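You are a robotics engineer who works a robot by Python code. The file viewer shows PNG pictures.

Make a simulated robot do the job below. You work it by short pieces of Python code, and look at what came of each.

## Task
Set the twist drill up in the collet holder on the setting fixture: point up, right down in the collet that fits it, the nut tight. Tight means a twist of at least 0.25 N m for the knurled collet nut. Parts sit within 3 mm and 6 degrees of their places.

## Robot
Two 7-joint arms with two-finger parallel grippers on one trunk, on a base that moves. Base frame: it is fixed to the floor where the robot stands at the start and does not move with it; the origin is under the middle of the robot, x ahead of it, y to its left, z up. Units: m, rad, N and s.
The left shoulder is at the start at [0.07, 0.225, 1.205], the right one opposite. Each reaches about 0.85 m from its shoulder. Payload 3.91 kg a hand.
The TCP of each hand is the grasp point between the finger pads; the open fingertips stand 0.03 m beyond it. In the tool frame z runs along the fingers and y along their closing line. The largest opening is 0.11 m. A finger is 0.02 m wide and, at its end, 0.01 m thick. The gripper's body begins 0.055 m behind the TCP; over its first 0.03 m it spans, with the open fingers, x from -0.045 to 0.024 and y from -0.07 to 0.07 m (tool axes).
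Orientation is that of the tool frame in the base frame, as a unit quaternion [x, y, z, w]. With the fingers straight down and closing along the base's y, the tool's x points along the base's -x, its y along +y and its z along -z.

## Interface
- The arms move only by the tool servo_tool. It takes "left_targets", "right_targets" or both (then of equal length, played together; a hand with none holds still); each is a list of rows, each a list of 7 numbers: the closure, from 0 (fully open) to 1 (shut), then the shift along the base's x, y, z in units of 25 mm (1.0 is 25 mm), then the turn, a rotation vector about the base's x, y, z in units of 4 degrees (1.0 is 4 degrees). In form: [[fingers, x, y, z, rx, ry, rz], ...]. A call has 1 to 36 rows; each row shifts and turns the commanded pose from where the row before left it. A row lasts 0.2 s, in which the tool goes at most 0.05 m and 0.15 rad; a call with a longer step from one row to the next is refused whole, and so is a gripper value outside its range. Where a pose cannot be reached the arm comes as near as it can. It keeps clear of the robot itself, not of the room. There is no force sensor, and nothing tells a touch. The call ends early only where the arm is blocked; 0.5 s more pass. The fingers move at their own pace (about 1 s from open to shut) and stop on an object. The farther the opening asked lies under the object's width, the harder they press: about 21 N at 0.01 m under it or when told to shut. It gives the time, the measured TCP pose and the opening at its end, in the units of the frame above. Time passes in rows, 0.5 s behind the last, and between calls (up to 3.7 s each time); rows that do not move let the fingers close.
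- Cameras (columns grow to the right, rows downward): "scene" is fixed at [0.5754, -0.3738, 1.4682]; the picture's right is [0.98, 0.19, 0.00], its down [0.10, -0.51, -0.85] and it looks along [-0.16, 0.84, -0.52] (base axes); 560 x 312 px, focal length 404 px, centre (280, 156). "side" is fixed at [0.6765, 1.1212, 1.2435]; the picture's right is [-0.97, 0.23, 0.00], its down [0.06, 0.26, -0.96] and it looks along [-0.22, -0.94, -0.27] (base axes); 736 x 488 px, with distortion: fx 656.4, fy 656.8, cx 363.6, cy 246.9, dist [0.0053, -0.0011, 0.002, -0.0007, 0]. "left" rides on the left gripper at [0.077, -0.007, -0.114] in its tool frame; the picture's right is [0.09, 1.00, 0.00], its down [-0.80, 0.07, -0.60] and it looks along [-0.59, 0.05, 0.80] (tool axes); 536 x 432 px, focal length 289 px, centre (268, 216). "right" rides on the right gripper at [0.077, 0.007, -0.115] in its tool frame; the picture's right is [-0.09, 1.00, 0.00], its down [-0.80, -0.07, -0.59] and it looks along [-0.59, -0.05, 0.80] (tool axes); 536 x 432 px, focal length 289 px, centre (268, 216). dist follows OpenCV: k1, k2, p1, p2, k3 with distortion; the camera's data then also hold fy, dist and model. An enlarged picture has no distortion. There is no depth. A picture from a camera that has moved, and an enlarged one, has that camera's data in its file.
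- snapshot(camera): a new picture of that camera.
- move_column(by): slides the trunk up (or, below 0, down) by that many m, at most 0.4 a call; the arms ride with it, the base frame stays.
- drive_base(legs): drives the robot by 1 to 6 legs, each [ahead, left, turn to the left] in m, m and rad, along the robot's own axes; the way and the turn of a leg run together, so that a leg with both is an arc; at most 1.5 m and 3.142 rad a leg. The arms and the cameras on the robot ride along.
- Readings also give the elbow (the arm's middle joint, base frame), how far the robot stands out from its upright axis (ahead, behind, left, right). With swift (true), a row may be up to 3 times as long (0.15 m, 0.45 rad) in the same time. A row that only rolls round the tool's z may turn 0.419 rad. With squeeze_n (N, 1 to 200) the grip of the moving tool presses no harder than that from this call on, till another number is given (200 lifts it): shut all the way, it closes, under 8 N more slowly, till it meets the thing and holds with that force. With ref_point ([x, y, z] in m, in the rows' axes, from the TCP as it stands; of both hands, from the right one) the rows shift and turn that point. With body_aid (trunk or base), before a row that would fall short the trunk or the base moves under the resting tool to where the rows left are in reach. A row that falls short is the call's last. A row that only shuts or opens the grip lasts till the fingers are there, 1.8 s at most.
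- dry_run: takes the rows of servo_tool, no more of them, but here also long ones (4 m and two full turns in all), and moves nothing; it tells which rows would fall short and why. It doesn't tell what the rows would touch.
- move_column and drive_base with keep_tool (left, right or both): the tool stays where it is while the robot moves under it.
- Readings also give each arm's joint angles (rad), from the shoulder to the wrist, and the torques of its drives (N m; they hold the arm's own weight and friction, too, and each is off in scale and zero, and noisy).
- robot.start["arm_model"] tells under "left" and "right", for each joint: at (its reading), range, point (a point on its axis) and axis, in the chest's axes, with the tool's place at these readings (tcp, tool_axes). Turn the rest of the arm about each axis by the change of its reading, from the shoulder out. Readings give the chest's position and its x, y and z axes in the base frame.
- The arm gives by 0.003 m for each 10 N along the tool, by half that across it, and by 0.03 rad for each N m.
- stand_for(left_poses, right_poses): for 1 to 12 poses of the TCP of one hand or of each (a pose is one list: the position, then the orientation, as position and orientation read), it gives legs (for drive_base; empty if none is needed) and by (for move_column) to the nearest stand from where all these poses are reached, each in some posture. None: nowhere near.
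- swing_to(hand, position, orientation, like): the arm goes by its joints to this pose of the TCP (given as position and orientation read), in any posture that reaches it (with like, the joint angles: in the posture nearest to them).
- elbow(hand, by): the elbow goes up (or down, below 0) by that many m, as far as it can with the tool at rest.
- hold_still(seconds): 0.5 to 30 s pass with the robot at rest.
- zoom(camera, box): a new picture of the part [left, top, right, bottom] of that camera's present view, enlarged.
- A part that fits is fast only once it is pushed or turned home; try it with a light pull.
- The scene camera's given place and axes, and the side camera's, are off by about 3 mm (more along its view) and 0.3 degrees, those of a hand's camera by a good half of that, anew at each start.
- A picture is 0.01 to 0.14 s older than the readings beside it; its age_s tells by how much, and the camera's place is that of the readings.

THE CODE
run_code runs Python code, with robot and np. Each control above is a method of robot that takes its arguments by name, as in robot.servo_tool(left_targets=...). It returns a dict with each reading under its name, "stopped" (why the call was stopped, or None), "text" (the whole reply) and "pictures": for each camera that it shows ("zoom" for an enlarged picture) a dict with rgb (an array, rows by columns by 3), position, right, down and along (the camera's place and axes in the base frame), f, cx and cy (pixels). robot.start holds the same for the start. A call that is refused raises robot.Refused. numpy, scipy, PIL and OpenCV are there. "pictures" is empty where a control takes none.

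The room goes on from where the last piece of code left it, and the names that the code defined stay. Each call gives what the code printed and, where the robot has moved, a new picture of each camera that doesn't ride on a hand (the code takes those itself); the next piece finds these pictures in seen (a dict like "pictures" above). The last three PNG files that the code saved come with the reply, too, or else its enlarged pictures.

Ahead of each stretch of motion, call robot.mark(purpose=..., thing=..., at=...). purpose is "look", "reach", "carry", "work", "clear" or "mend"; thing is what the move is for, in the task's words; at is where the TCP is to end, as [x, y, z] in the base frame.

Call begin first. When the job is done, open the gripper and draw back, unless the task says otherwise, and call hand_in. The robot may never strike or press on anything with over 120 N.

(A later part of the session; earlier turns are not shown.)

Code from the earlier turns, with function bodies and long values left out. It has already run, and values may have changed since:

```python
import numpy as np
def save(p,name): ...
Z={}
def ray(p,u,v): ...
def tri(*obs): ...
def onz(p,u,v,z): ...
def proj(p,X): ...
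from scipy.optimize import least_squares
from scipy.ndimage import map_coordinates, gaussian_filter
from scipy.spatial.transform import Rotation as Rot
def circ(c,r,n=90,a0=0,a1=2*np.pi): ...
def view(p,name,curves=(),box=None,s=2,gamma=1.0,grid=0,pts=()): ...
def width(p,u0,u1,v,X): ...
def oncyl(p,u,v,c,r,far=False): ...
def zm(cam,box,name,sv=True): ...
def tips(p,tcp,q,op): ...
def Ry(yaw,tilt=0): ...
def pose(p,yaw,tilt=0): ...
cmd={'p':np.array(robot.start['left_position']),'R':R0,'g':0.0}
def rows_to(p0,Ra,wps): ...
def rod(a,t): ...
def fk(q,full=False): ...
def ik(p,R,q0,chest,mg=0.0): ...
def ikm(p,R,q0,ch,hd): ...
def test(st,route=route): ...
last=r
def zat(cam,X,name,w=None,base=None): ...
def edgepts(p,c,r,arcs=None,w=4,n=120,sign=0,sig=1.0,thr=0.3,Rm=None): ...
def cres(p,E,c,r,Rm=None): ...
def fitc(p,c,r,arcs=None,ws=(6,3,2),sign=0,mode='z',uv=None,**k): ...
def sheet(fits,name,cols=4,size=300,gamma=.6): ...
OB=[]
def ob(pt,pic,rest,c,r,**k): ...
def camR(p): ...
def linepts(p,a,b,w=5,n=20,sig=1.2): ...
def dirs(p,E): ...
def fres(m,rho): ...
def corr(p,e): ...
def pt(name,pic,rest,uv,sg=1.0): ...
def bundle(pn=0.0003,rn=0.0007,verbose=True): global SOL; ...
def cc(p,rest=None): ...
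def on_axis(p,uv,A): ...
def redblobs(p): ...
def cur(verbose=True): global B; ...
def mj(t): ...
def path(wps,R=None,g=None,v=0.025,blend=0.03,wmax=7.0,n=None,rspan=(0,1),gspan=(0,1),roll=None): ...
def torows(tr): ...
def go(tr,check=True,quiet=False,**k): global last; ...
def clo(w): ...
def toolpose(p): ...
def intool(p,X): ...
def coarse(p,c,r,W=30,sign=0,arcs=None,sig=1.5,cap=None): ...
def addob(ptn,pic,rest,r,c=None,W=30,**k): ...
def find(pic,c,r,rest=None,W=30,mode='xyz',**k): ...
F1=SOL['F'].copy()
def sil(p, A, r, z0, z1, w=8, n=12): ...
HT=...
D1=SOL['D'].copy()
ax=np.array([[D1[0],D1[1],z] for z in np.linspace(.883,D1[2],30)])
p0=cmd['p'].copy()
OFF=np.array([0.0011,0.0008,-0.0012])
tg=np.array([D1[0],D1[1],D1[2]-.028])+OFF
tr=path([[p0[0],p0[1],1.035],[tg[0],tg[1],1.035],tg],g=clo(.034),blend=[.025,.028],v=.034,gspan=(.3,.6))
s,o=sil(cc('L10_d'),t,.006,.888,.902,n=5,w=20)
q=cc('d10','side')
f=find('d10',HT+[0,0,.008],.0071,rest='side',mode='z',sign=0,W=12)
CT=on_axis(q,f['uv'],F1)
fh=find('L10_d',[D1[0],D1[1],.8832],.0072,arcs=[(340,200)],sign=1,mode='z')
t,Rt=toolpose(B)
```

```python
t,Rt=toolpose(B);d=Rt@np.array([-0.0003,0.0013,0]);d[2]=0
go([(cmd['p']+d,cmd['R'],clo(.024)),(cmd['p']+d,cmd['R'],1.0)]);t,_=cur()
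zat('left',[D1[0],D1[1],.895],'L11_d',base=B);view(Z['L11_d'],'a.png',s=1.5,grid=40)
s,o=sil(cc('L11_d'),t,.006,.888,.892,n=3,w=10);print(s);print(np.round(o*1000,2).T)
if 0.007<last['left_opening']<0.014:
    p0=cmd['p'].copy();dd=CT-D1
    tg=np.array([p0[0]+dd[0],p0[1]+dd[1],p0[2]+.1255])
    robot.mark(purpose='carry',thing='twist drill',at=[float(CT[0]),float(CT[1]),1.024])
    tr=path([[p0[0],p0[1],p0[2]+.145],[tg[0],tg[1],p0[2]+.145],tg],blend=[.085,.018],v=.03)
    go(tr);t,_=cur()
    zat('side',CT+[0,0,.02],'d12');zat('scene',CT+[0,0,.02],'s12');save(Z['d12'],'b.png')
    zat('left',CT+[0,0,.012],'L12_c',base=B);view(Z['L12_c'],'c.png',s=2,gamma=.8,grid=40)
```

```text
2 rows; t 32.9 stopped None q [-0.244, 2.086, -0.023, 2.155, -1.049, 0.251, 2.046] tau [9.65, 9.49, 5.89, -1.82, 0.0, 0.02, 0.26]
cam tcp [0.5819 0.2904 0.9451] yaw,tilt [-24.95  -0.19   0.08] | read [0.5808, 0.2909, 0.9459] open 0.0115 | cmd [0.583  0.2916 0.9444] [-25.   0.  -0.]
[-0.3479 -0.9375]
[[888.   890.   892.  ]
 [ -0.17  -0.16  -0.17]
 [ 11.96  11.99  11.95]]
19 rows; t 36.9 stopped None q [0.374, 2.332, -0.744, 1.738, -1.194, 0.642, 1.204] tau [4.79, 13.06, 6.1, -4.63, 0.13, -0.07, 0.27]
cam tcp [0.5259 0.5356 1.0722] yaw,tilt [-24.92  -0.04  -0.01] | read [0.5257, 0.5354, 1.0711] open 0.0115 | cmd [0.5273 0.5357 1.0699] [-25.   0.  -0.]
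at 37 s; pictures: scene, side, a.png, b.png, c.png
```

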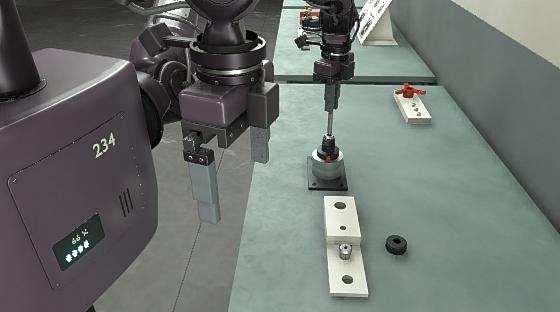

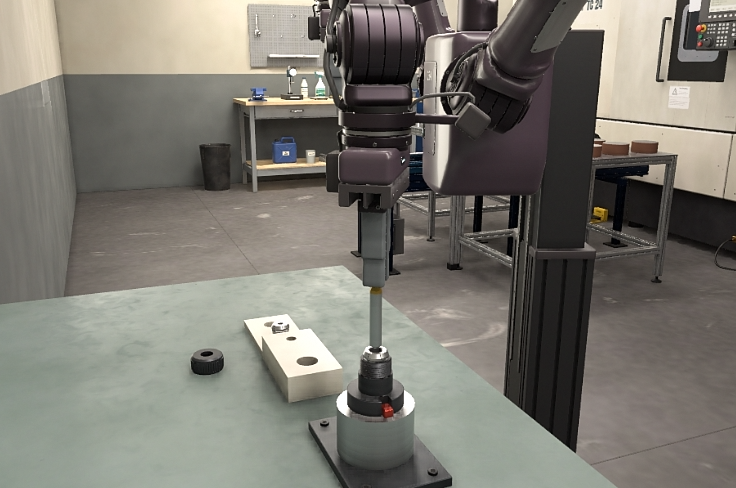

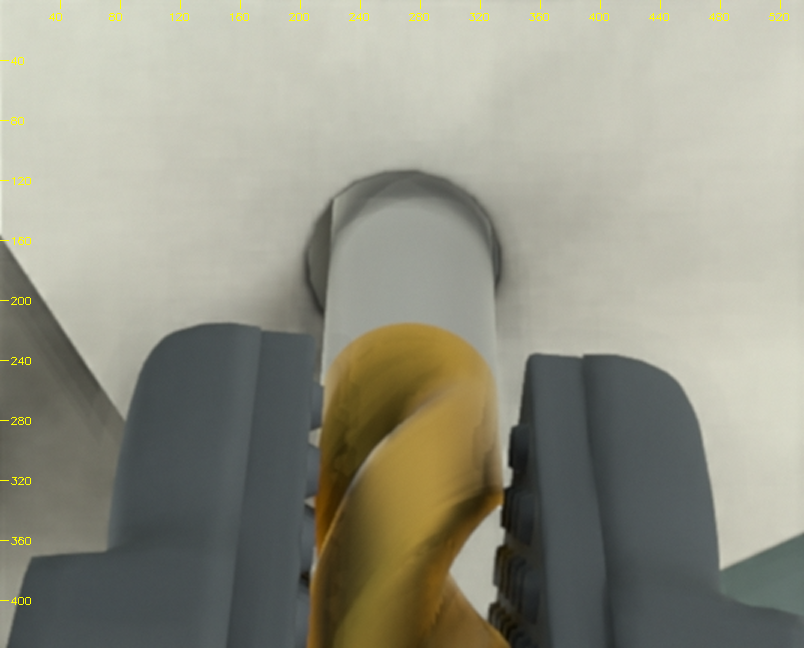

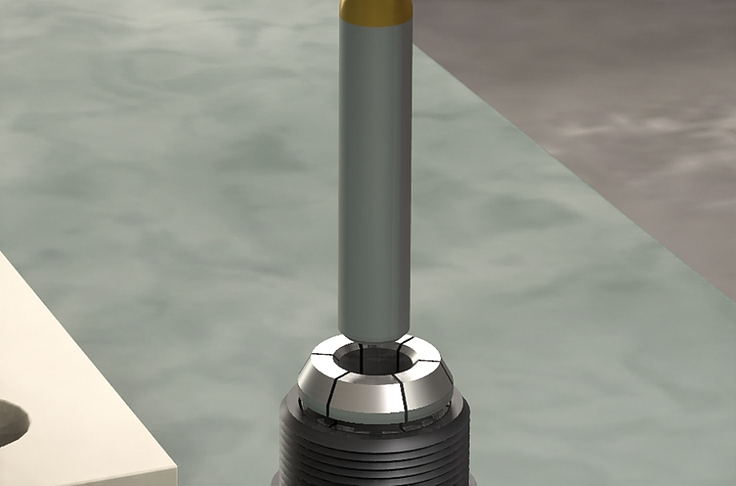

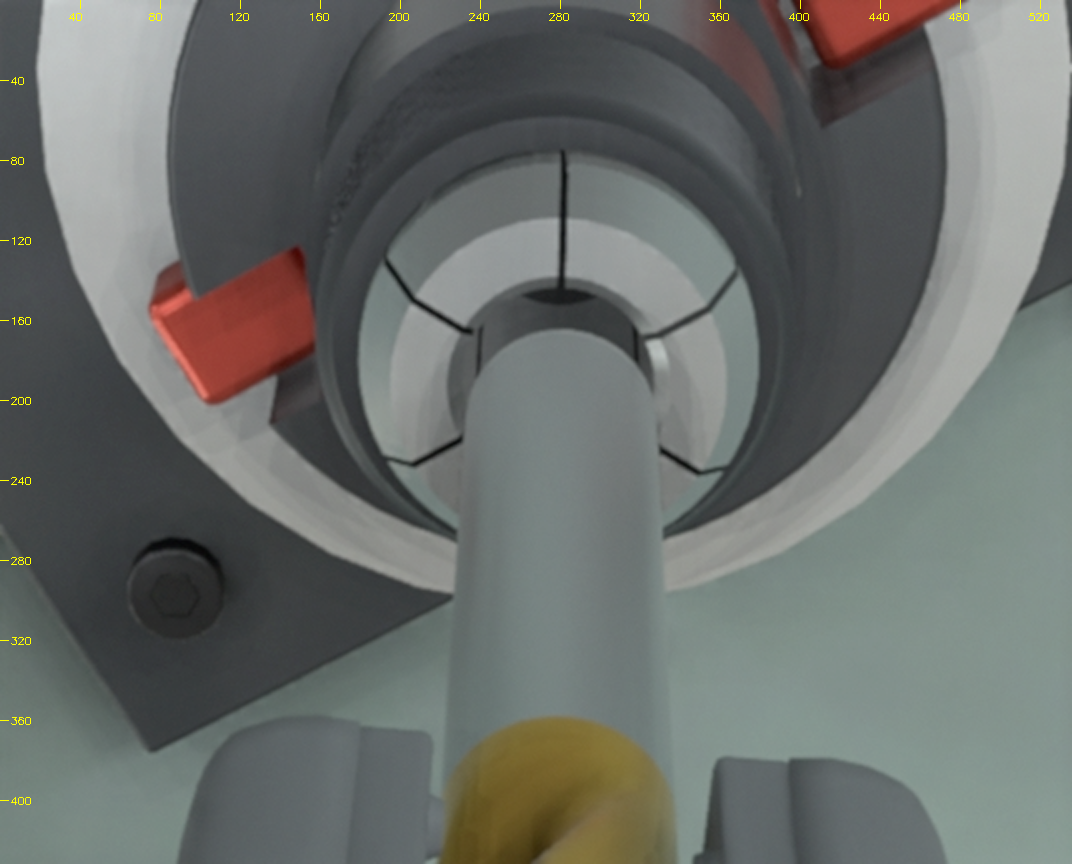

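```python
for pic,rest in[('d12','side'),('s12','scene')]:
    q=cc(pic,rest);fc=find(pic,CT,.0106,rest=rest,mode='z',sign=0,W=6,arcs=[(150,30)]);A=on_axis(q,fc['uv'],F1)
    s,o=sil(q,A,.006,.979,1.025,n=7,w=6);print(pic,s,A,fc['rms']);print(np.round(o*1000,2).T)
fc=find('L12_c',CT,.0106,mode='xy',sign=0,arcs=[(330,210)]);print(fc['c'],fc['rms'])
s,o=sil(cc('L12_c'),fc['c'],.006,.979,1.025,n=7,w=8);print(s);print(np.round(o*1000,2).T)
q=cc('d12','side');print('bottom',oncyl(q,374,343,F1,.0056),oncyl(q,376,27,F1,.006))
sheet([fc],'a.png',cols=1,size=400)
```

```text
d12 [-0.968   0.2508] [0.5254 0.5339 0.9689] 0.08409656835593321
[[ 979.    986.67  994.33 1002.   1009.67 1017.33 1025.  ]
 [  -0.33   -0.31   -0.32   -0.33   -0.32   -0.34   -0.35]
 [  11.93   11.87   11.92   11.87   11.89   11.9    11.92]]
s12 [0.9986 0.0523] [0.5254 0.5339 0.9694] 0.12134742138923296
[[ 979.    986.67  994.33 1002.   1009.67 1017.33 1025.  ]
 [   0.36    0.38    0.36    0.36    0.35    0.41    0.41]
 [  11.87   11.92   11.87   11.79   11.71   11.83   11.83]]
[0.5262 0.5354 0.9688] 0.40335843898030765
[-0.3525 -0.9358]
[[ 979.    986.67  994.33 1002.   1009.67 1017.33 1025.  ]
 [  -0.11   -0.35   -0.32   -0.02    0.3    -0.16    0.36]
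 [  12.06   11.59   12.33   11.6    10.97   11.87   11.86]]
bottom [0.5271 0.5392 0.974 ] [0.5272 0.5396 1.0293]
at 37 s; pictures: a.png
```

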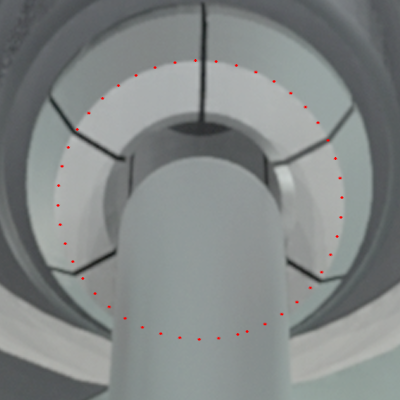

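```python
p0=cmd['p'].copy();a=p0+[-.0003,-.0001,-.002];e=a.copy();e[2]=p0[2]-.013
go(path([a,e],n=4,blend=.002));t,_=cur()
def goldz(name):
    zat('side',[F1[0],F1[1],t[2]-.045],name);q=cc(name,'side')
    v=q['position']-F1;v[2]=0;v/=np.linalg.norm(v);zz=np.arange(t[2]-.06,t[2]-.031,.00005)
    uv=proj(q,np.array([F1[0],F1[1],0])+v*.006+np.outer(zz,[0,0,1]))
    g=gaussian_filter(q['rgb'][...,0].astype(float)-q['rgb'][...,2],1);s=map_coordinates(g,[uv[:,1]-.5,uv[:,0]-.5],order=1)
    return zz[np.argmax(np.gradient(gaussian_filter(s,3)))]
zg=goldz('d13');print('gold line',zg,'moved',1.0293-zg)
if 1.0293-zg>0.0112:
    e2=e.copy();e2[2]=p0[2]-.0495
    go(path([e2],n=7));t,_=cur();zg=goldz('d14');print('gold line',zg,'moved',1.0293-zg,'bottom under holder top',HT[2]-(zg-.0553))
    save(Z['d14'],'a.png')
else: save(Z['d13'],'a.png')
```

```text
4 rows; t 38.0 stopped None q [0.382, 2.309, -0.763, 1.749, -1.175, 0.614, 1.218] tau [4.83, 13.32, 6.05, -4.38, 0.16, -0.05, 0.27]
cam tcp [0.5266 0.534  1.0581] yaw,tilt [-25.01  -0.15  -0.04] | read [0.5257, 0.5351, 1.0574] open 0.0115 | cmd [0.527  0.5356 1.0569] [-25.   0.  -0.]
gold line 1.0162116198701427 moved 0.013088380129857358
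7 rows; t 39.7 stopped None q [0.401, 2.251, -0.824, 1.765, -1.124, 0.543, 1.243] tau [3.93, 11.16, 5.07, -3.79, 0.23, -0.05, 0.22]
cam tcp [0.5248 0.5344 1.0254] yaw,tilt [-24.89  -0.08  -0.05] | read [0.526, 0.5354, 1.0242] open 0.0115 | cmd [0.527  0.5356 1.0204] [-25.   0.  -0.]
gold line 0.9830759438325695 moved 0.04622405616743064 bottom under holder top 0.0331177872243944
at 40 s; pictures: scene, side, a.png
```

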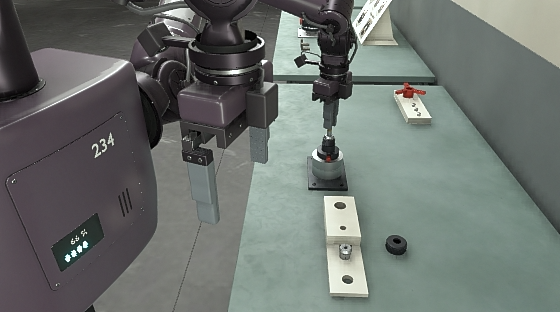

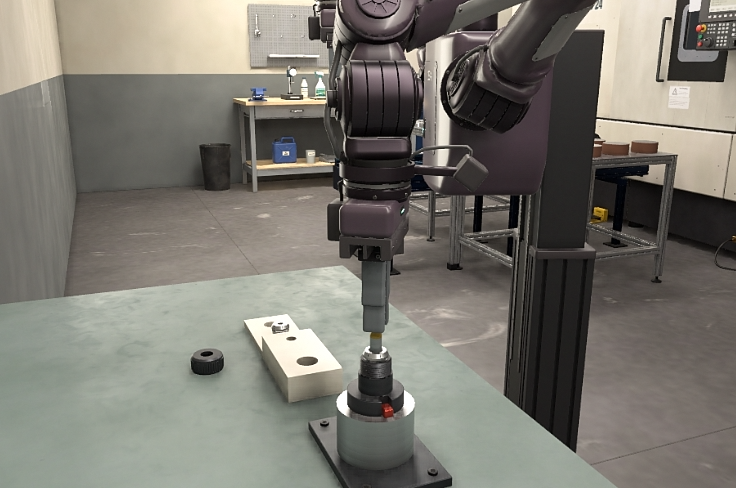

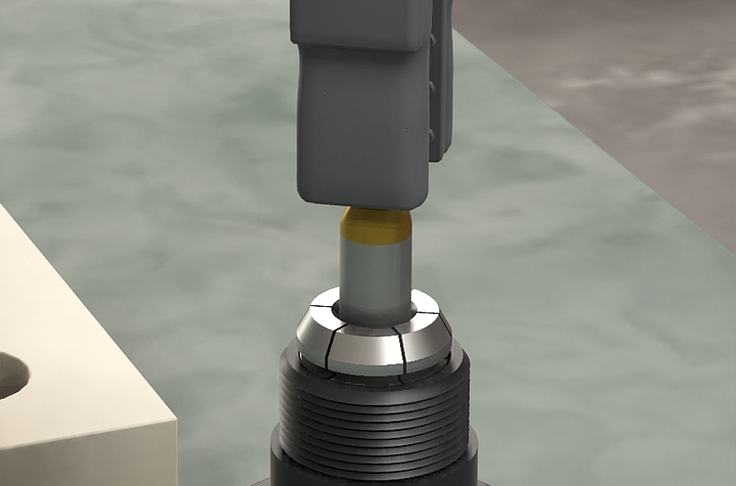

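```python
bundle_names=None
OB[:]=[o for o in OB if o['pt']!='H2']
bundle(pn=.0006,verbose=False);N1=SOL['N'].copy();dS=SOL['F']-F1;F1=SOL['F'].copy();HT=F1+[0,0,.0498];CT=HT+[0,0,.008];print('shift',dS)
p0=cmd['p'].copy()
robot.mark(purpose='clear',thing='twist drill',at=[float(F1[0]),float(F1[1]),1.10])
go([(p0+[0,0,.002],cmd['R'],clo(.036))],check=False)
OFF=np.array([0.0012,0.0007,-0.0012])
tg=np.array([N1[0],N1[1],N1[2]-.008+.03])+OFF
robot.mark(purpose='reach',thing='knurled collet nut',at=[float(x) for x in tg-OFF])
tr=path([[p0[0],p0[1],1.118],[p0[0]+.06,p0[1]-.09,1.10],[tg[0],tg[1],.96],tg],R=Ry(10),g=clo(.064),blend=[.024,.05,.04],v=.04,rspan=(.3,.85),gspan=(.3,.7))
print(np.array([x[0] for x in tr[:10]]))
go(tr);t,_=cur();save(B,'a.png')
zat('left',N1,'L15_n',base=B)
f=find('L15_n',N1,.0084,sign=1);print(f['c'],f['rms'],'in tool',intool(B,f['c']))
view(cc('L15_n'),'b.png',[circ(f['c'],f['r'],40)],s=2,gamma=.6,grid=40)
zat('side',CT+[0,0,.035],'d15',w=200);save(Z['d15'],'c.png')
```

```text
scene [-1.71  1.99  6.19 -2.97  1.32  3.79] +- [1.73 2.05 2.09 2.05 1.78 2.27]
side [-1.02  0.33  3.1  -0.61  0.33 -2.36] +- [1.21 1.47 1.87 1.78 1.48 2.15]
m [ 1.01 -0.7  -0.14 -1.54 -0.46 -1.74] +- [0.33 0.33 0.37 1.96 1.8  1.  ]
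rho 1.02 +- 0.26
L0 [-1.95  0.29  0.09 -0.16 -0.99  0.06] +- [0.98 0.96 1.24 1.92 2.03 2.1 ]
L1 [-0.26  0.65  0.34 -0.17  0.06  0.19] +- [0.4  0.44 0.45 0.67 0.63 0.61]
L2 [ 0.17 -0.04 -0.25 -0.13 -0.07 -0.32] +- [0.36 0.36 0.43 0.68 0.66 0.63]
L4 [-0.24 -0.73 -0.25  0.22 -0.07 -0.02] +- [0.43 0.49 0.51 0.7  0.69 0.7 ]
L6 [-0.02  0.09  0.03 -0.02 -0.01  0.02] +- [0.53 0.43 0.56 0.69 0.69 0.7 ]
F [525.23 533.94 911.09] +- [0.42 0.46 0.69]
H [570.37 364.01 947.14] +- [0.41 0.35 0.6 ]
N [693.68 284.78 870.24] +- [0.59 0.48 0.73]
C [598.34 172.95 883.21] +- [0.56 0.61 0.76]
D [581.06 289.79 973.56] +- [0.48 0.49 0.64]
K1 [637.22 146.55 858.85] +- [0.65 0.74 0.87]
K2 [619.1  270.4  883.22] +- [0.54 0.52 0.77]
rF 39.89 +- 0.1
rH 12.71 +- 0.04
rN 8.4 +- 0.05
rC 7.11 +- 0.04
finger res mm 0.036 cost 9.504092835243952
shift [-0.0001  0.0001 -0.    ]
1 rows; t 40.5 stopped None q [0.401, 2.251, -0.826, 1.765, -1.124, 0.543, 1.243] tau [4.6, 13.64, 5.84, -3.9, 0.13, -0.1, 0.28]
[[0.527  0.5356 1.0264]
 [0.527  0.5356 1.0377]
 [0.527  0.5356 1.0555]
 [0.527  0.5356 1.0789]
 [0.5284 0.5335 1.1067]
 [0.5445 0.5094 1.1127]
 [0.5637 0.4806 1.1069]
 [0.5835 0.4509 1.0964]
 [0.6027 0.4223 1.079 ]
 [0.6205 0.3959 1.0566]]
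19 rows; t 44.8 stopped None q [-0.873, 2.267, 0.351, 1.689, -0.888, 0.347, 2.609] tau [15.05, 5.12, 5.46, -2.96, 0.09, -0.02, 0.18]
cam tcp [0.6936 0.2853 0.8922] yaw,tilt [9.86 0.13 0.34] | read [0.6932, 0.2854, 0.8918] open 0.0633 | cmd [0.6949 0.2855 0.891 ] [10.  0. -0.]
[0.6938 0.2859 0.8703] 0.07829274872302108 in tool [-0.0004  0.0005  0.0218]
at 45 s; pictures: scene, side, a.png, b.png, c.png
```

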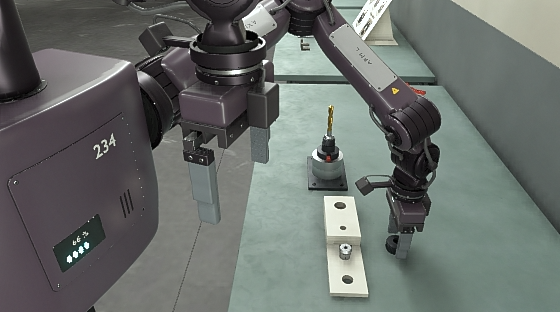

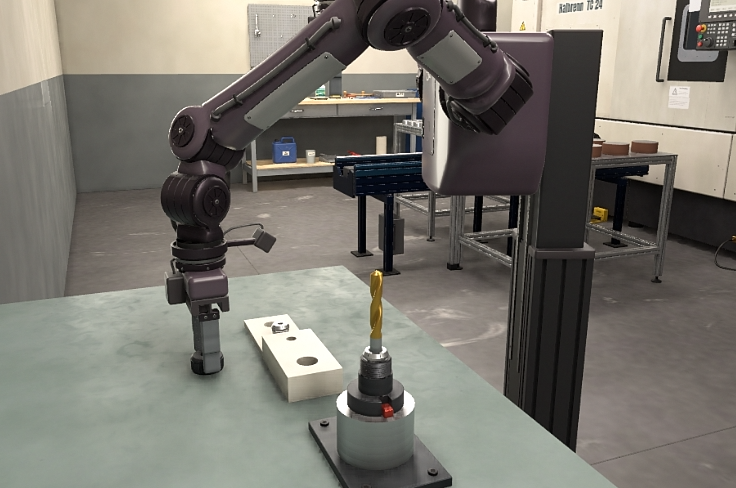

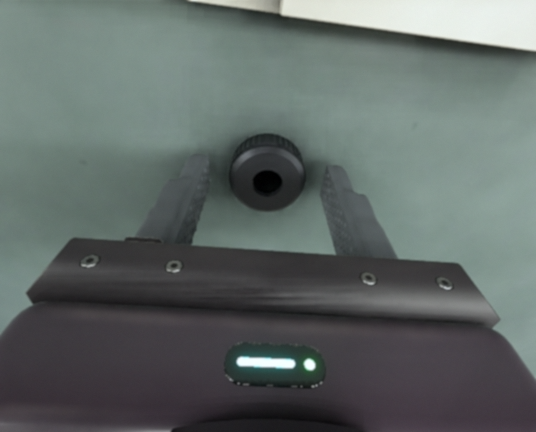

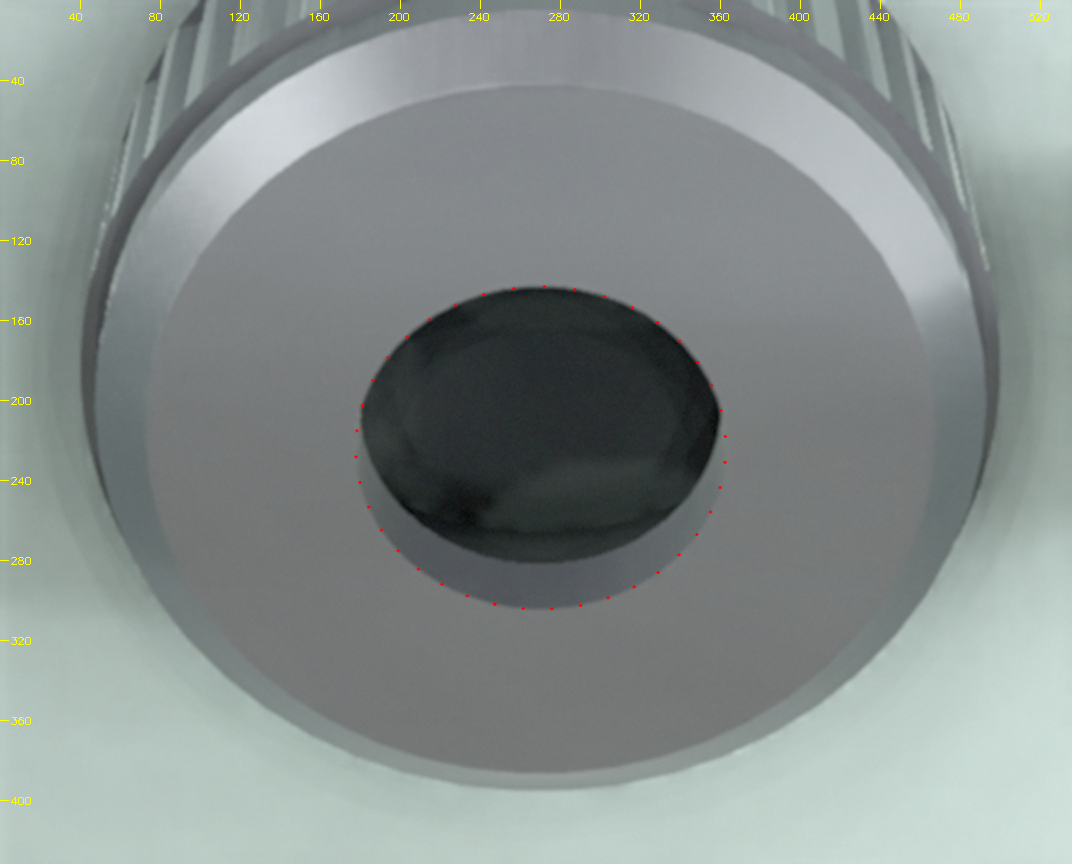

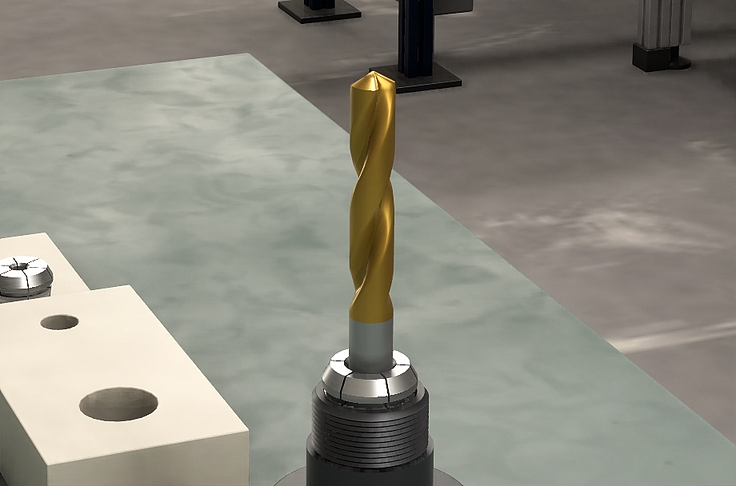

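```python
q=cc('L15_n');f2=fitc(q,f['c']-[0,0,.0045],.0084,arcs=[(200,340)],mode='xy',ws=(4,2));print('cap underside',on_axis(q,f2['uv'],f['c'])-f['c'])
f3=fitc(q,f['c'],.018,mode='z',ws=(5,3));print('flat r',f3['r'],f3['c']-f['c'])
f4=fitc(q,f['c']-[0,0,.0025],.0205,mode='z',ws=(5,3));print('chamfer r',f4['r'],on_axis(q,f4['uv'],f['c'])-f['c'])
zat('side',[F1[0],F1[1],1.04],'d15t');zat('scene',[F1[0],F1[1],1.02],'s15t');zat('side',CT,'d15c')
for pic,rest in[('d15','side'),('s15t','scene')]:
    s,o=sil(cc(pic,rest),F1,.006,.974,.980,n=3,w=6);print(np.round(o*1000,2).T)
    s,o=sil(cc(pic,rest),F1,.006,1.041,1.047,n=3,w=6);print(np.round(o*1000,2).T)
view(Z['d15t'],'a.png',box=[280,120,460,300],s=4,grid=20);view(Z['s15t'],'b.png',box=[200,30,360,160],s=4,grid=20);save(Z['d15c'],'c.png')
```

```text
cap underside [-0.     0.    -0.004]
flat r 0.017871933517636395 [-0. -0.  0.]
chamfer r 0.020447079529846996 [ 0.     -0.     -0.0021]
[[974.   977.   980.  ]
 [ -0.18  -0.16  -0.18]
 [ 11.86  11.84  11.87]]
[[1041.   1044.   1047.  ]
 [  -0.51   -0.42   -0.59]
 [  10.34   10.42   10.03]]
[[974.   977.   980.  ]
 [  0.17   0.11   0.13]
 [ 11.75  11.79  11.92]]
[[1041.   1044.   1047.  ]
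 [   0.04    0.08   -0.  ]
 [  11.75   11.84   11.92]]
at 45 s; pictures: a.png, b.png, c.png
```

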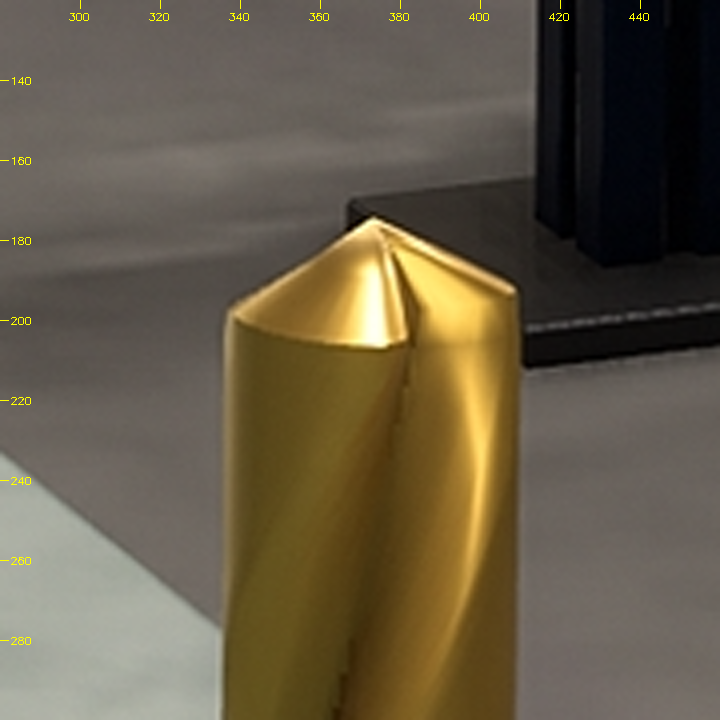

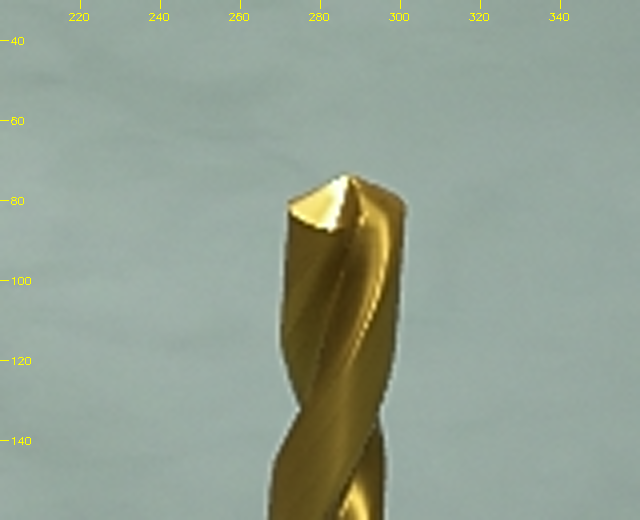

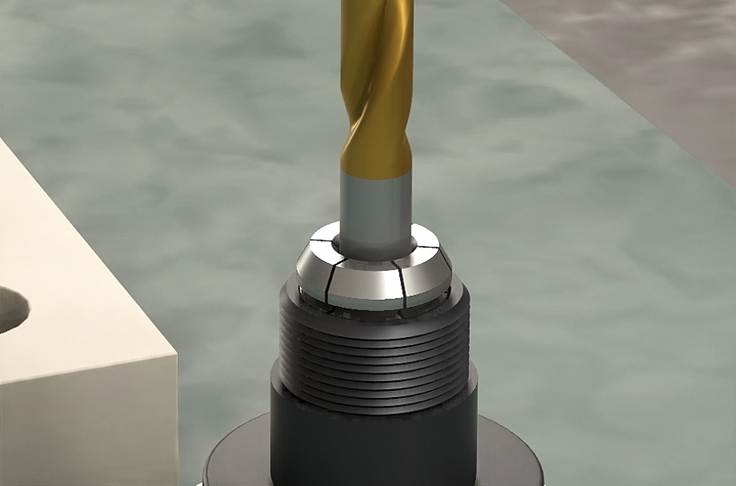

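```python
DT,e=tri((cc('d15t','side'),373.5,174.5),(cc('s15t','scene'),287.3,73.5));print('tip',DT,e,DT-HT)
t,Rt=toolpose(B);d=Rt@np.array([-0.0004,0.0005,0]);d[2]=0
go([(cmd['p']+d,cmd['R'],clo(.054)),(cmd['p']+d,cmd['R'],1.0)]);t,_=cur()
zat('left',N1,'L16_n',base=B)
f=find('L16_n',t-[0,0,.022],.0084,sign=1);print(f['c'],f['rms'],'in tool',intool(B,f['c']))
if 0.036<last['left_opening']<0.045 and np.abs(intool(B,f['c'])[:2]).max()<.002:
    p0=cmd['p'].copy();OFF=np.array([0.0012,0.0005,-0.0012])
    tg=np.array([F1[0],F1[1],DT[2]+.0428-.007])+OFF
    robot.mark(purpose='carry',thing='knurled collet nut',at=[float(F1[0]),float(F1[1]),1.003])
    tr=path([[p0[0],p0[1],.97],[tg[0]+.05,tg[1]-.075,1.118],[tg[0],tg[1],1.118],tg],R=Ry(66),blend=[.05,.04,.012],v=.034,rspan=(.15,.85))
    print(np.array([x[0] for x in tr[-9:]]))
    go(tr);t,_=cur();save(B,'a.png')
    zat('side',DT,'d17');save(Z['d17'],'b.png');zat('scene',DT,'s17')
    zat('left',t-[0,0,.022],'L17_n',base=B);view(Z['L17_n'],'c.png',s=2,gamma=.6,grid=40)
    f=find('L17_n',t-[0,0,.022],.0084,sign=0);print(f['c'],f['rms'],'in tool',intool(B,f['c']))
```

```text
tip [0.5253 0.5341 1.052 ] [0.0001, 0.0001] [0.0001 0.0002 0.0911]
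2 rows; t 46.7 stopped None q [-0.873, 2.265, 0.351, 1.691, -0.887, 0.344, 2.608] tau [15.17, 5.45, 5.89, -3.06, 0.08, 0.03, 0.22]
cam tcp [0.6948 0.2845 0.8922] yaw,tilt [ 9.76 -0.07  0.17] | read [0.6933, 0.2855, 0.8915] open 0.0419 | cmd [0.6952 0.286  0.891 ] [10.  0. -0.]
[0.6947 0.2846 0.8706] 0.07769090559695185 in tool [0.0001 0.0001 0.0215]
[[0.5956 0.4315 1.0941]
 [0.5803 0.4539 1.1092]
 [0.5646 0.4772 1.1167]
 [0.5499 0.4992 1.118 ]
 [0.5371 0.5184 1.118 ]
 [0.5274 0.5331 1.1133]
 [0.5264 0.5344 1.099 ]
 [0.5264 0.5344 1.0898]
 [0.5264 0.5344 1.0866]]
20 rows; t 51.2 stopped None q [0.391, 2.325, -0.698, 1.71, -1.281, 0.651, 2.751] tau [4.74, 13.68, 6.1, -4.61, 0.08, -0.02, 0.25]
cam tcp [0.5262 0.5345 1.0863] yaw,tilt [66.03  0.14 -0.04] | read [0.5254, 0.5332, 1.0885] open 0.0419 | cmd [0.5264 0.5344 1.0866] [66.  0. -0.]
[0.5259 0.534  1.0654] 0.1983480410288333 in tool [0.0006 0.     0.0208]
at 51 s; pictures: scene, side, a.png, b.png, c.png
```

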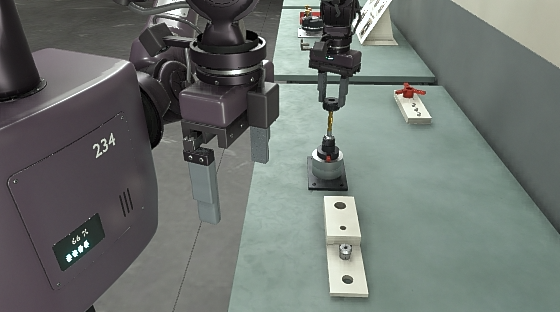

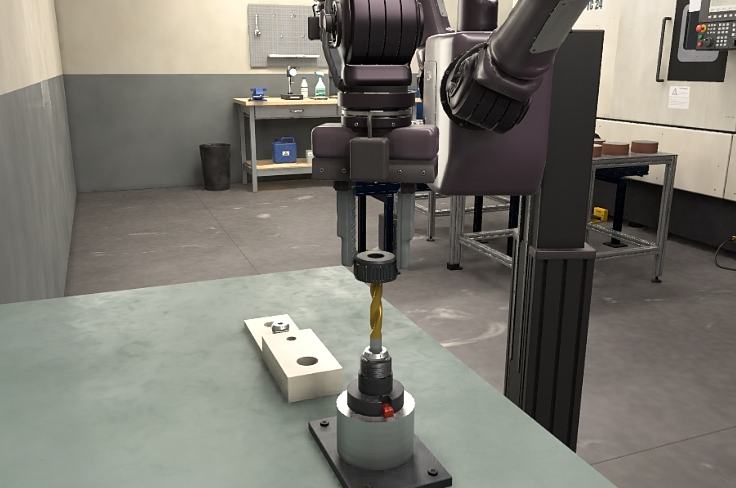

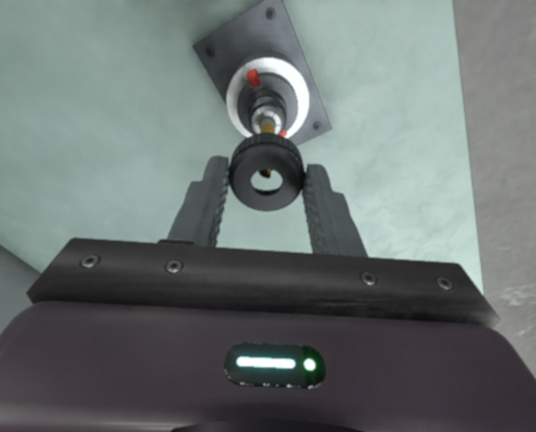

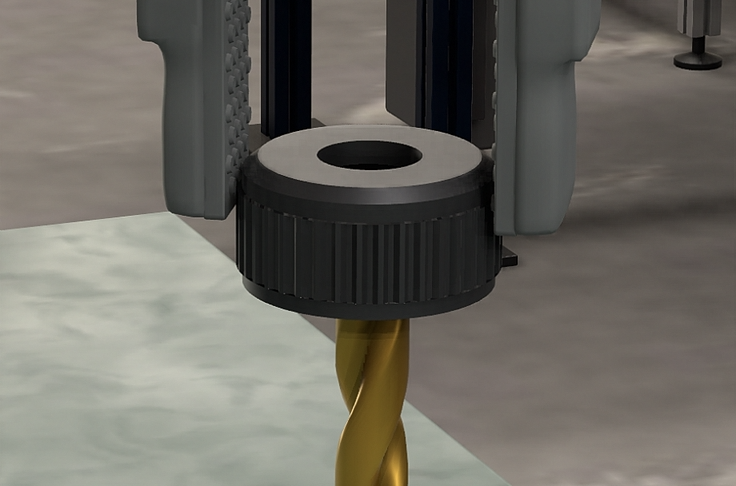

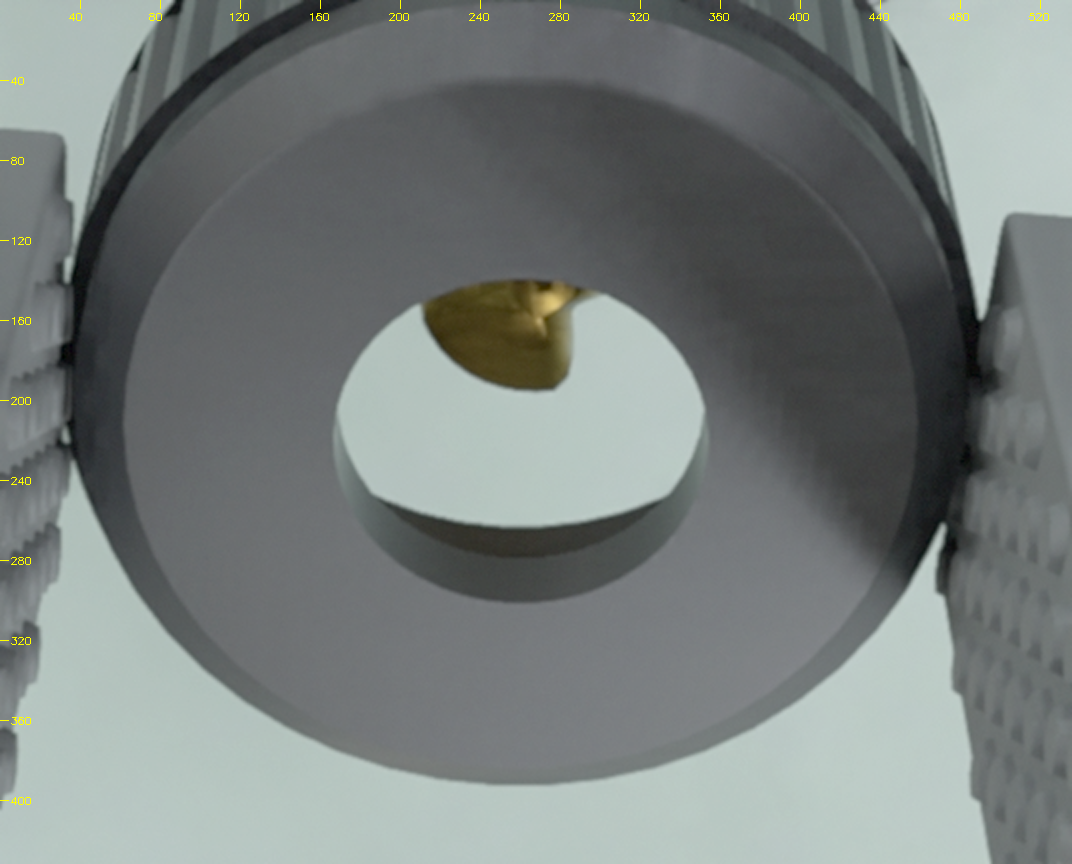

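```python
def nutpos(tag,z,show=None,r=.0179,arcs=(None,None),W=25):
    c=np.array([F1[0],F1[1],z]);zat('side',c,'d'+tag);zat('scene',c,'s'+tag);fs=[]
    for pic,rest,a in[('d'+tag,'side',arcs[0]),('s'+tag,'scene',arcs[1])]:
        fs.append(find(pic,c,r,rest=rest,mode='z',sign=0 if r>.01 else 1,W=W,arcs=a))
    X,e=tri(*[(f['p'],*f['uv']) for f in fs]);print('nut top - holder top',np.round((X-HT)*1000,2),e,[round(f['rms'],2) for f in fs],[round(f['r']*1000,2) for f in fs])
    if show:sheet(fs,show,cols=2,size=500)
    return X,fs
X,fs=nutpos('17',1.066,'a.png',r=.0084)
X,fs=nutpos('17',X[2],'b.png',W=4)
def tiltfit(f):
    def g(x):
        Rm=Rot.from_rotvec([x[3],x[4],0]).as_matrix();return cres(f['p'],f['E'],x[:3],f['r'],Rm)
    s=least_squares(g,np.r_[f['c'],0,0],loss='soft_l1',f_scale=.3,x_scale=1e-3);return np.degrees(s.x[3:])
print([tiltfit(f) for f in fs])
q=cc('L17_n');ft=find('L17_n',t-[0,0,.0215],.0179,sign=0,W=8);print(intool(B,ft['c']),ft['rms'],tiltfit(ft))
```

```text
nut top - holder top [  0.49  -1.1  105.15] [0.0001, 0.0001] [0.03, 0.06] [np.float64(8.44), np.float64(8.27)]
nut top - holder top [  0.51  -1.12 105.14] [0.0001, 0.0001] [0.17, 0.11] [np.float64(17.99), np.float64(17.88)]
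[array([-0.1583,  0.013 ]), array([-0.0849, -0.0432])]
[-0.0002  0.0002  0.0205] 0.5976601844587617 [0.9436 0.1538]
at 51 s; pictures: a.png, b.png
```

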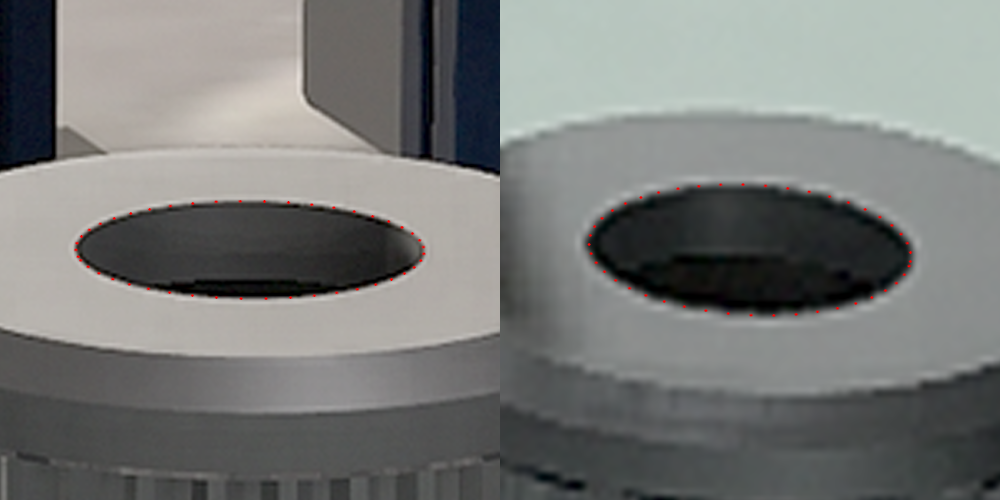

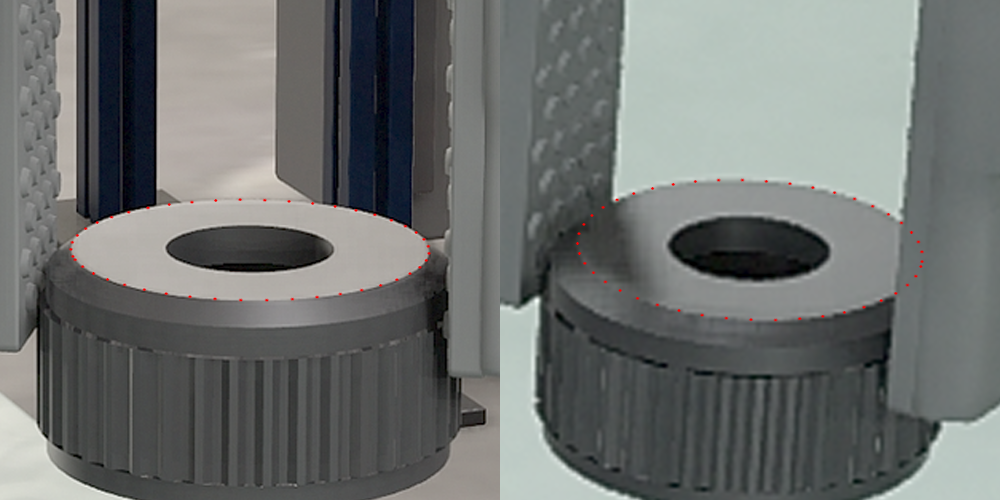

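```python
p0=cmd['p'].copy();a=p0+[-.0004,.0012,-.005];e=a.copy();e[2]=p0[2]-.0815
go(path([a,e],n=8,blend=.004));t,_=cur()
X,fs=nutpos('18',HT[2]+.0237,'a.png',W=10,arcs=([(120,60)],[(120,60)]))
save(Z['d18'],'b.png');zat('side',DT,'d18t');save(Z['d18t'],'c.png')
```

```text
8 rows; t 53.2 stopped None q [0.436, 2.206, -0.853, 1.765, -1.138, 0.494, 2.827] tau [4.8, 14.05, 6.29, -3.67, 0.09, -0.08, 0.27]
cam tcp [0.5238 0.5351 1.0076] yaw,tilt [66.09  0.14  0.09] | read [0.5243, 0.5356, 1.0059] open 0.0419 | cmd [0.526  0.5356 1.0051] [66.  0. -0.]
nut top - holder top [-0.14 -0.02 24.02] [0.0, 0.0] [0.11, 0.11] [np.float64(18.01), np.float64(17.92)]
at 53 s; pictures: scene, side, a.png, b.png, c.png
```

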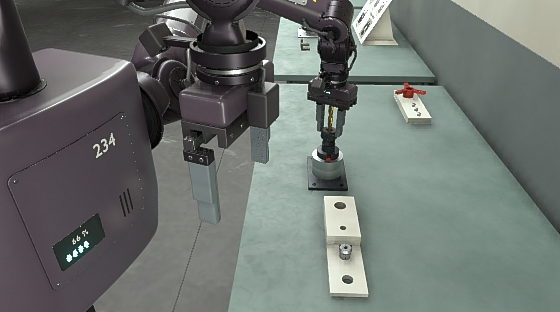

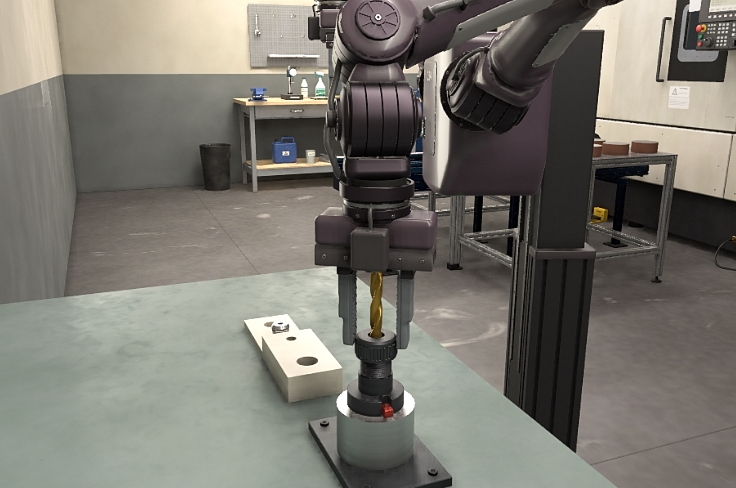

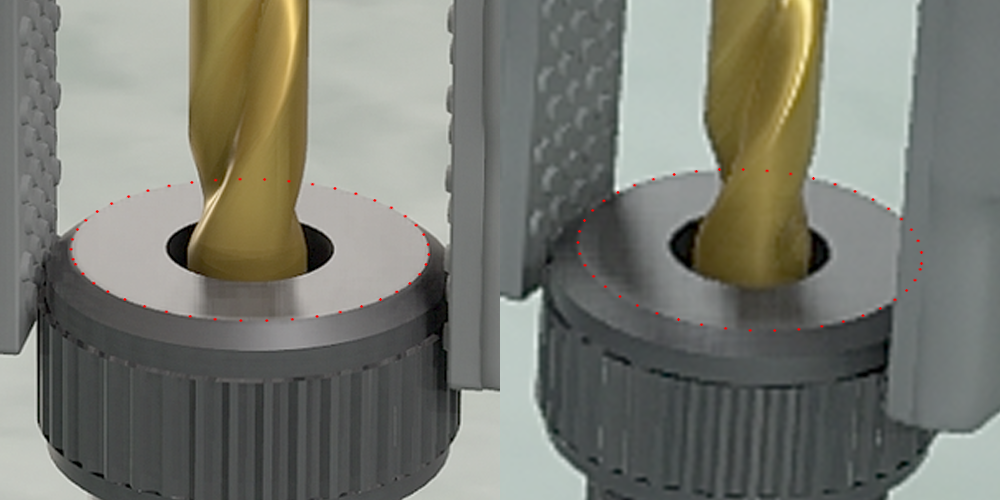

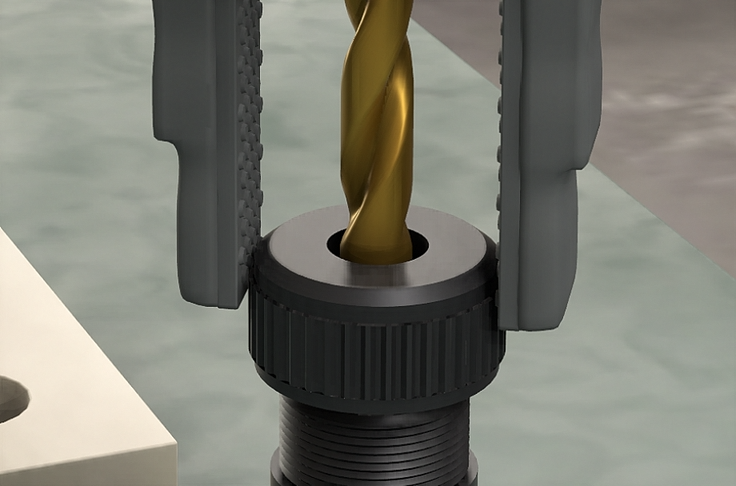

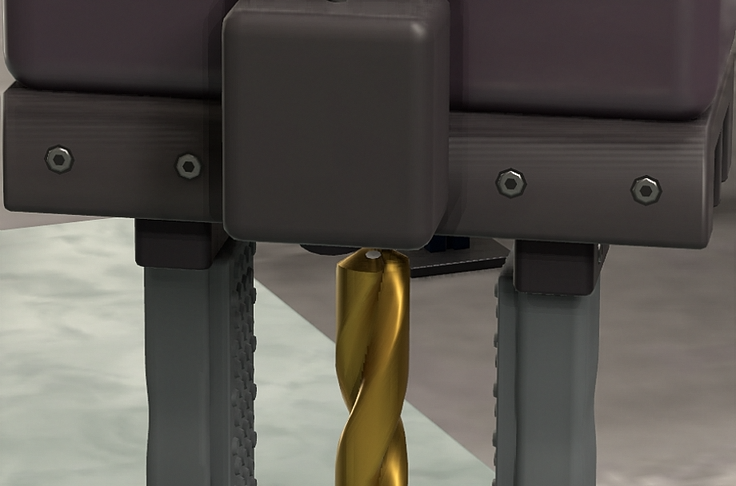

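```python
p0=cmd['p'].copy();e=p0+[.0002,.0001,-.006]
go(path([e],n=3));t,_=cur()
X,fs=nutpos('19',HT[2]+.019,'a.png',W=20,arcs=([(120,60)],[(120,60)]))
zat('left',t-[0,0,.0215],'L19_n',base=B)
f=find('L19_n',t-[0,0,.0215],.0179,sign=0,W=10,arcs=[(330,210)]);print('in tool',intool(B,f['c']),f['rms']);view(cc('L19_n'),'b.png',[circ(f['c'],.0179)],s=1.5,gamma=.6)
```

```text
3 rows; t 54.0 stopped None q [0.436, 2.196, -0.862, 1.765, -1.129, 0.482, 2.831] tau [3.81, 12.44, 6.86, -3.55, 0.13, 0.08, 0.28]
cam tcp [0.5245 0.537  1.0007] yaw,tilt [66.12  0.18  0.11] | read [0.5252, 0.5353, 1.0] open 0.0419 | cmd [0.5262 0.5357 0.9991] [66.  0. -0.]
nut top - holder top [-0.16  0.1  18.13] [0.0, 0.0] [0.1, 0.1] [np.float64(17.91), np.float64(17.9)]
in tool [-0.      0.0001  0.0217] 0.20934760841654562
at 54 s; pictures: scene, side, a.png, b.png
```

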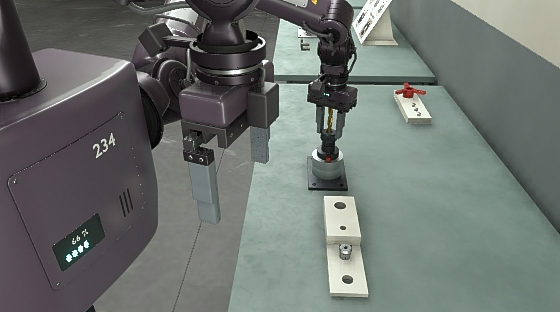

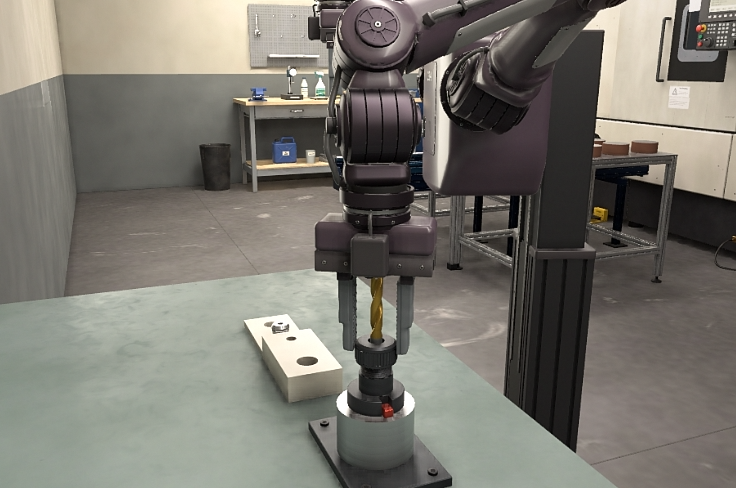

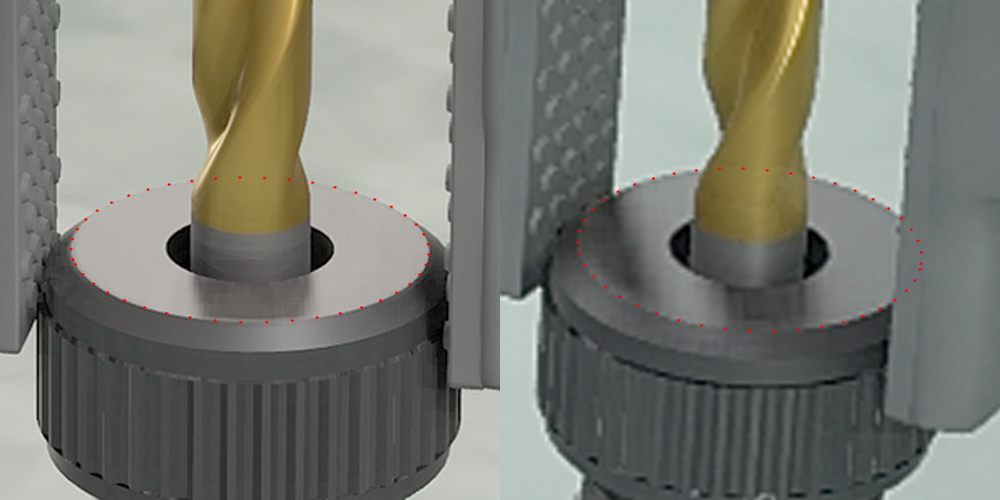

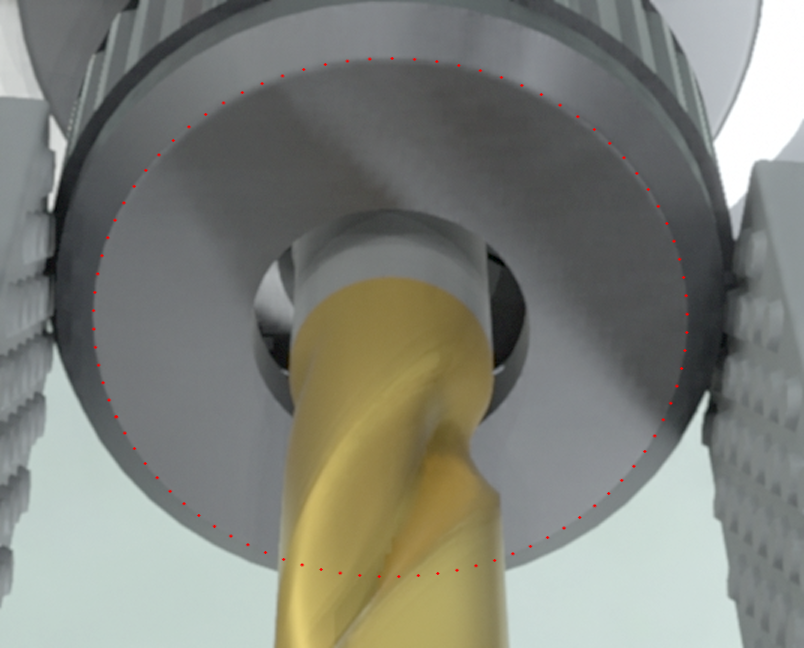

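```python
def onplane(p,u,v,P,n):
    o,d=ray(p,u,v);return o+d*((P-o)@n)/(d@n)
Rt=Ry(66.09).as_matrix();t18=HT+np.array([-.14,-.02,24.02+21.7])/1000
q=cc('d18t','side');E=np.vstack([linepts(q,(30,211),(125,217),w=4,n=4),linepts(q,(610,243),(690,248),w=4,n=4)])
for xx in(-.0225,-.021):
    print(np.array([Rt.T@(onplane(q,u,v,t18+Rt[:,0]*xx,Rt[:,0])-t18) for u,v in E])[[0,3,4,7]])
q=cc('d18','side');E=np.vstack([linepts(q,(222,307),(234,308),w=4,n=3),linepts(q,(503,330),(515,331),w=4,n=3)])
print(np.array([Rt.T@(onplane(q,u,v,t18-Rt[:,0]*.0097,Rt[:,0])-t18) for u,v in E]))
Rt=Ry(-24.97).as_matrix();t9=np.array([F1[0],F1[1],.9929]);q=cc('d9g','side')
print(np.array([Rt.T@(onplane(q,u/1.5,v/1.5,t9+Rt[:,1]*.0565,Rt[:,1])-t9) for u,v in[(287,459),(360,464),(460,469),(482,470),(586,483),(659,485)]]))
```

```text
[[-0.0225 -0.0514 -0.0538]
 [-0.0225 -0.0361 -0.0538]
 [-0.0225  0.0401 -0.0541]
 [-0.0225  0.0524 -0.0541]]
[[-0.021  -0.0518 -0.0533]
 [-0.021  -0.0364 -0.0534]
 [-0.021   0.04   -0.0536]
 [-0.021   0.0523 -0.0536]]
[[-0.0097 -0.0244  0.031 ]
 [-0.0097 -0.0234  0.031 ]
 [-0.0097 -0.0224  0.031 ]
 [-0.0097  0.0223  0.0309]
 [-0.0097  0.0233  0.0309]
 [-0.0097  0.0243  0.0309]]
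[[-0.0225  0.0565 -0.0551]
 [-0.0135  0.0565 -0.0552]
 [-0.0012  0.0565 -0.0554]
 [ 0.0015  0.0565 -0.0555]
 [ 0.0142  0.0565 -0.0548]
 [ 0.0231  0.0565 -0.0552]]
at 54 s; pictures: none, as the robot has not moved
```

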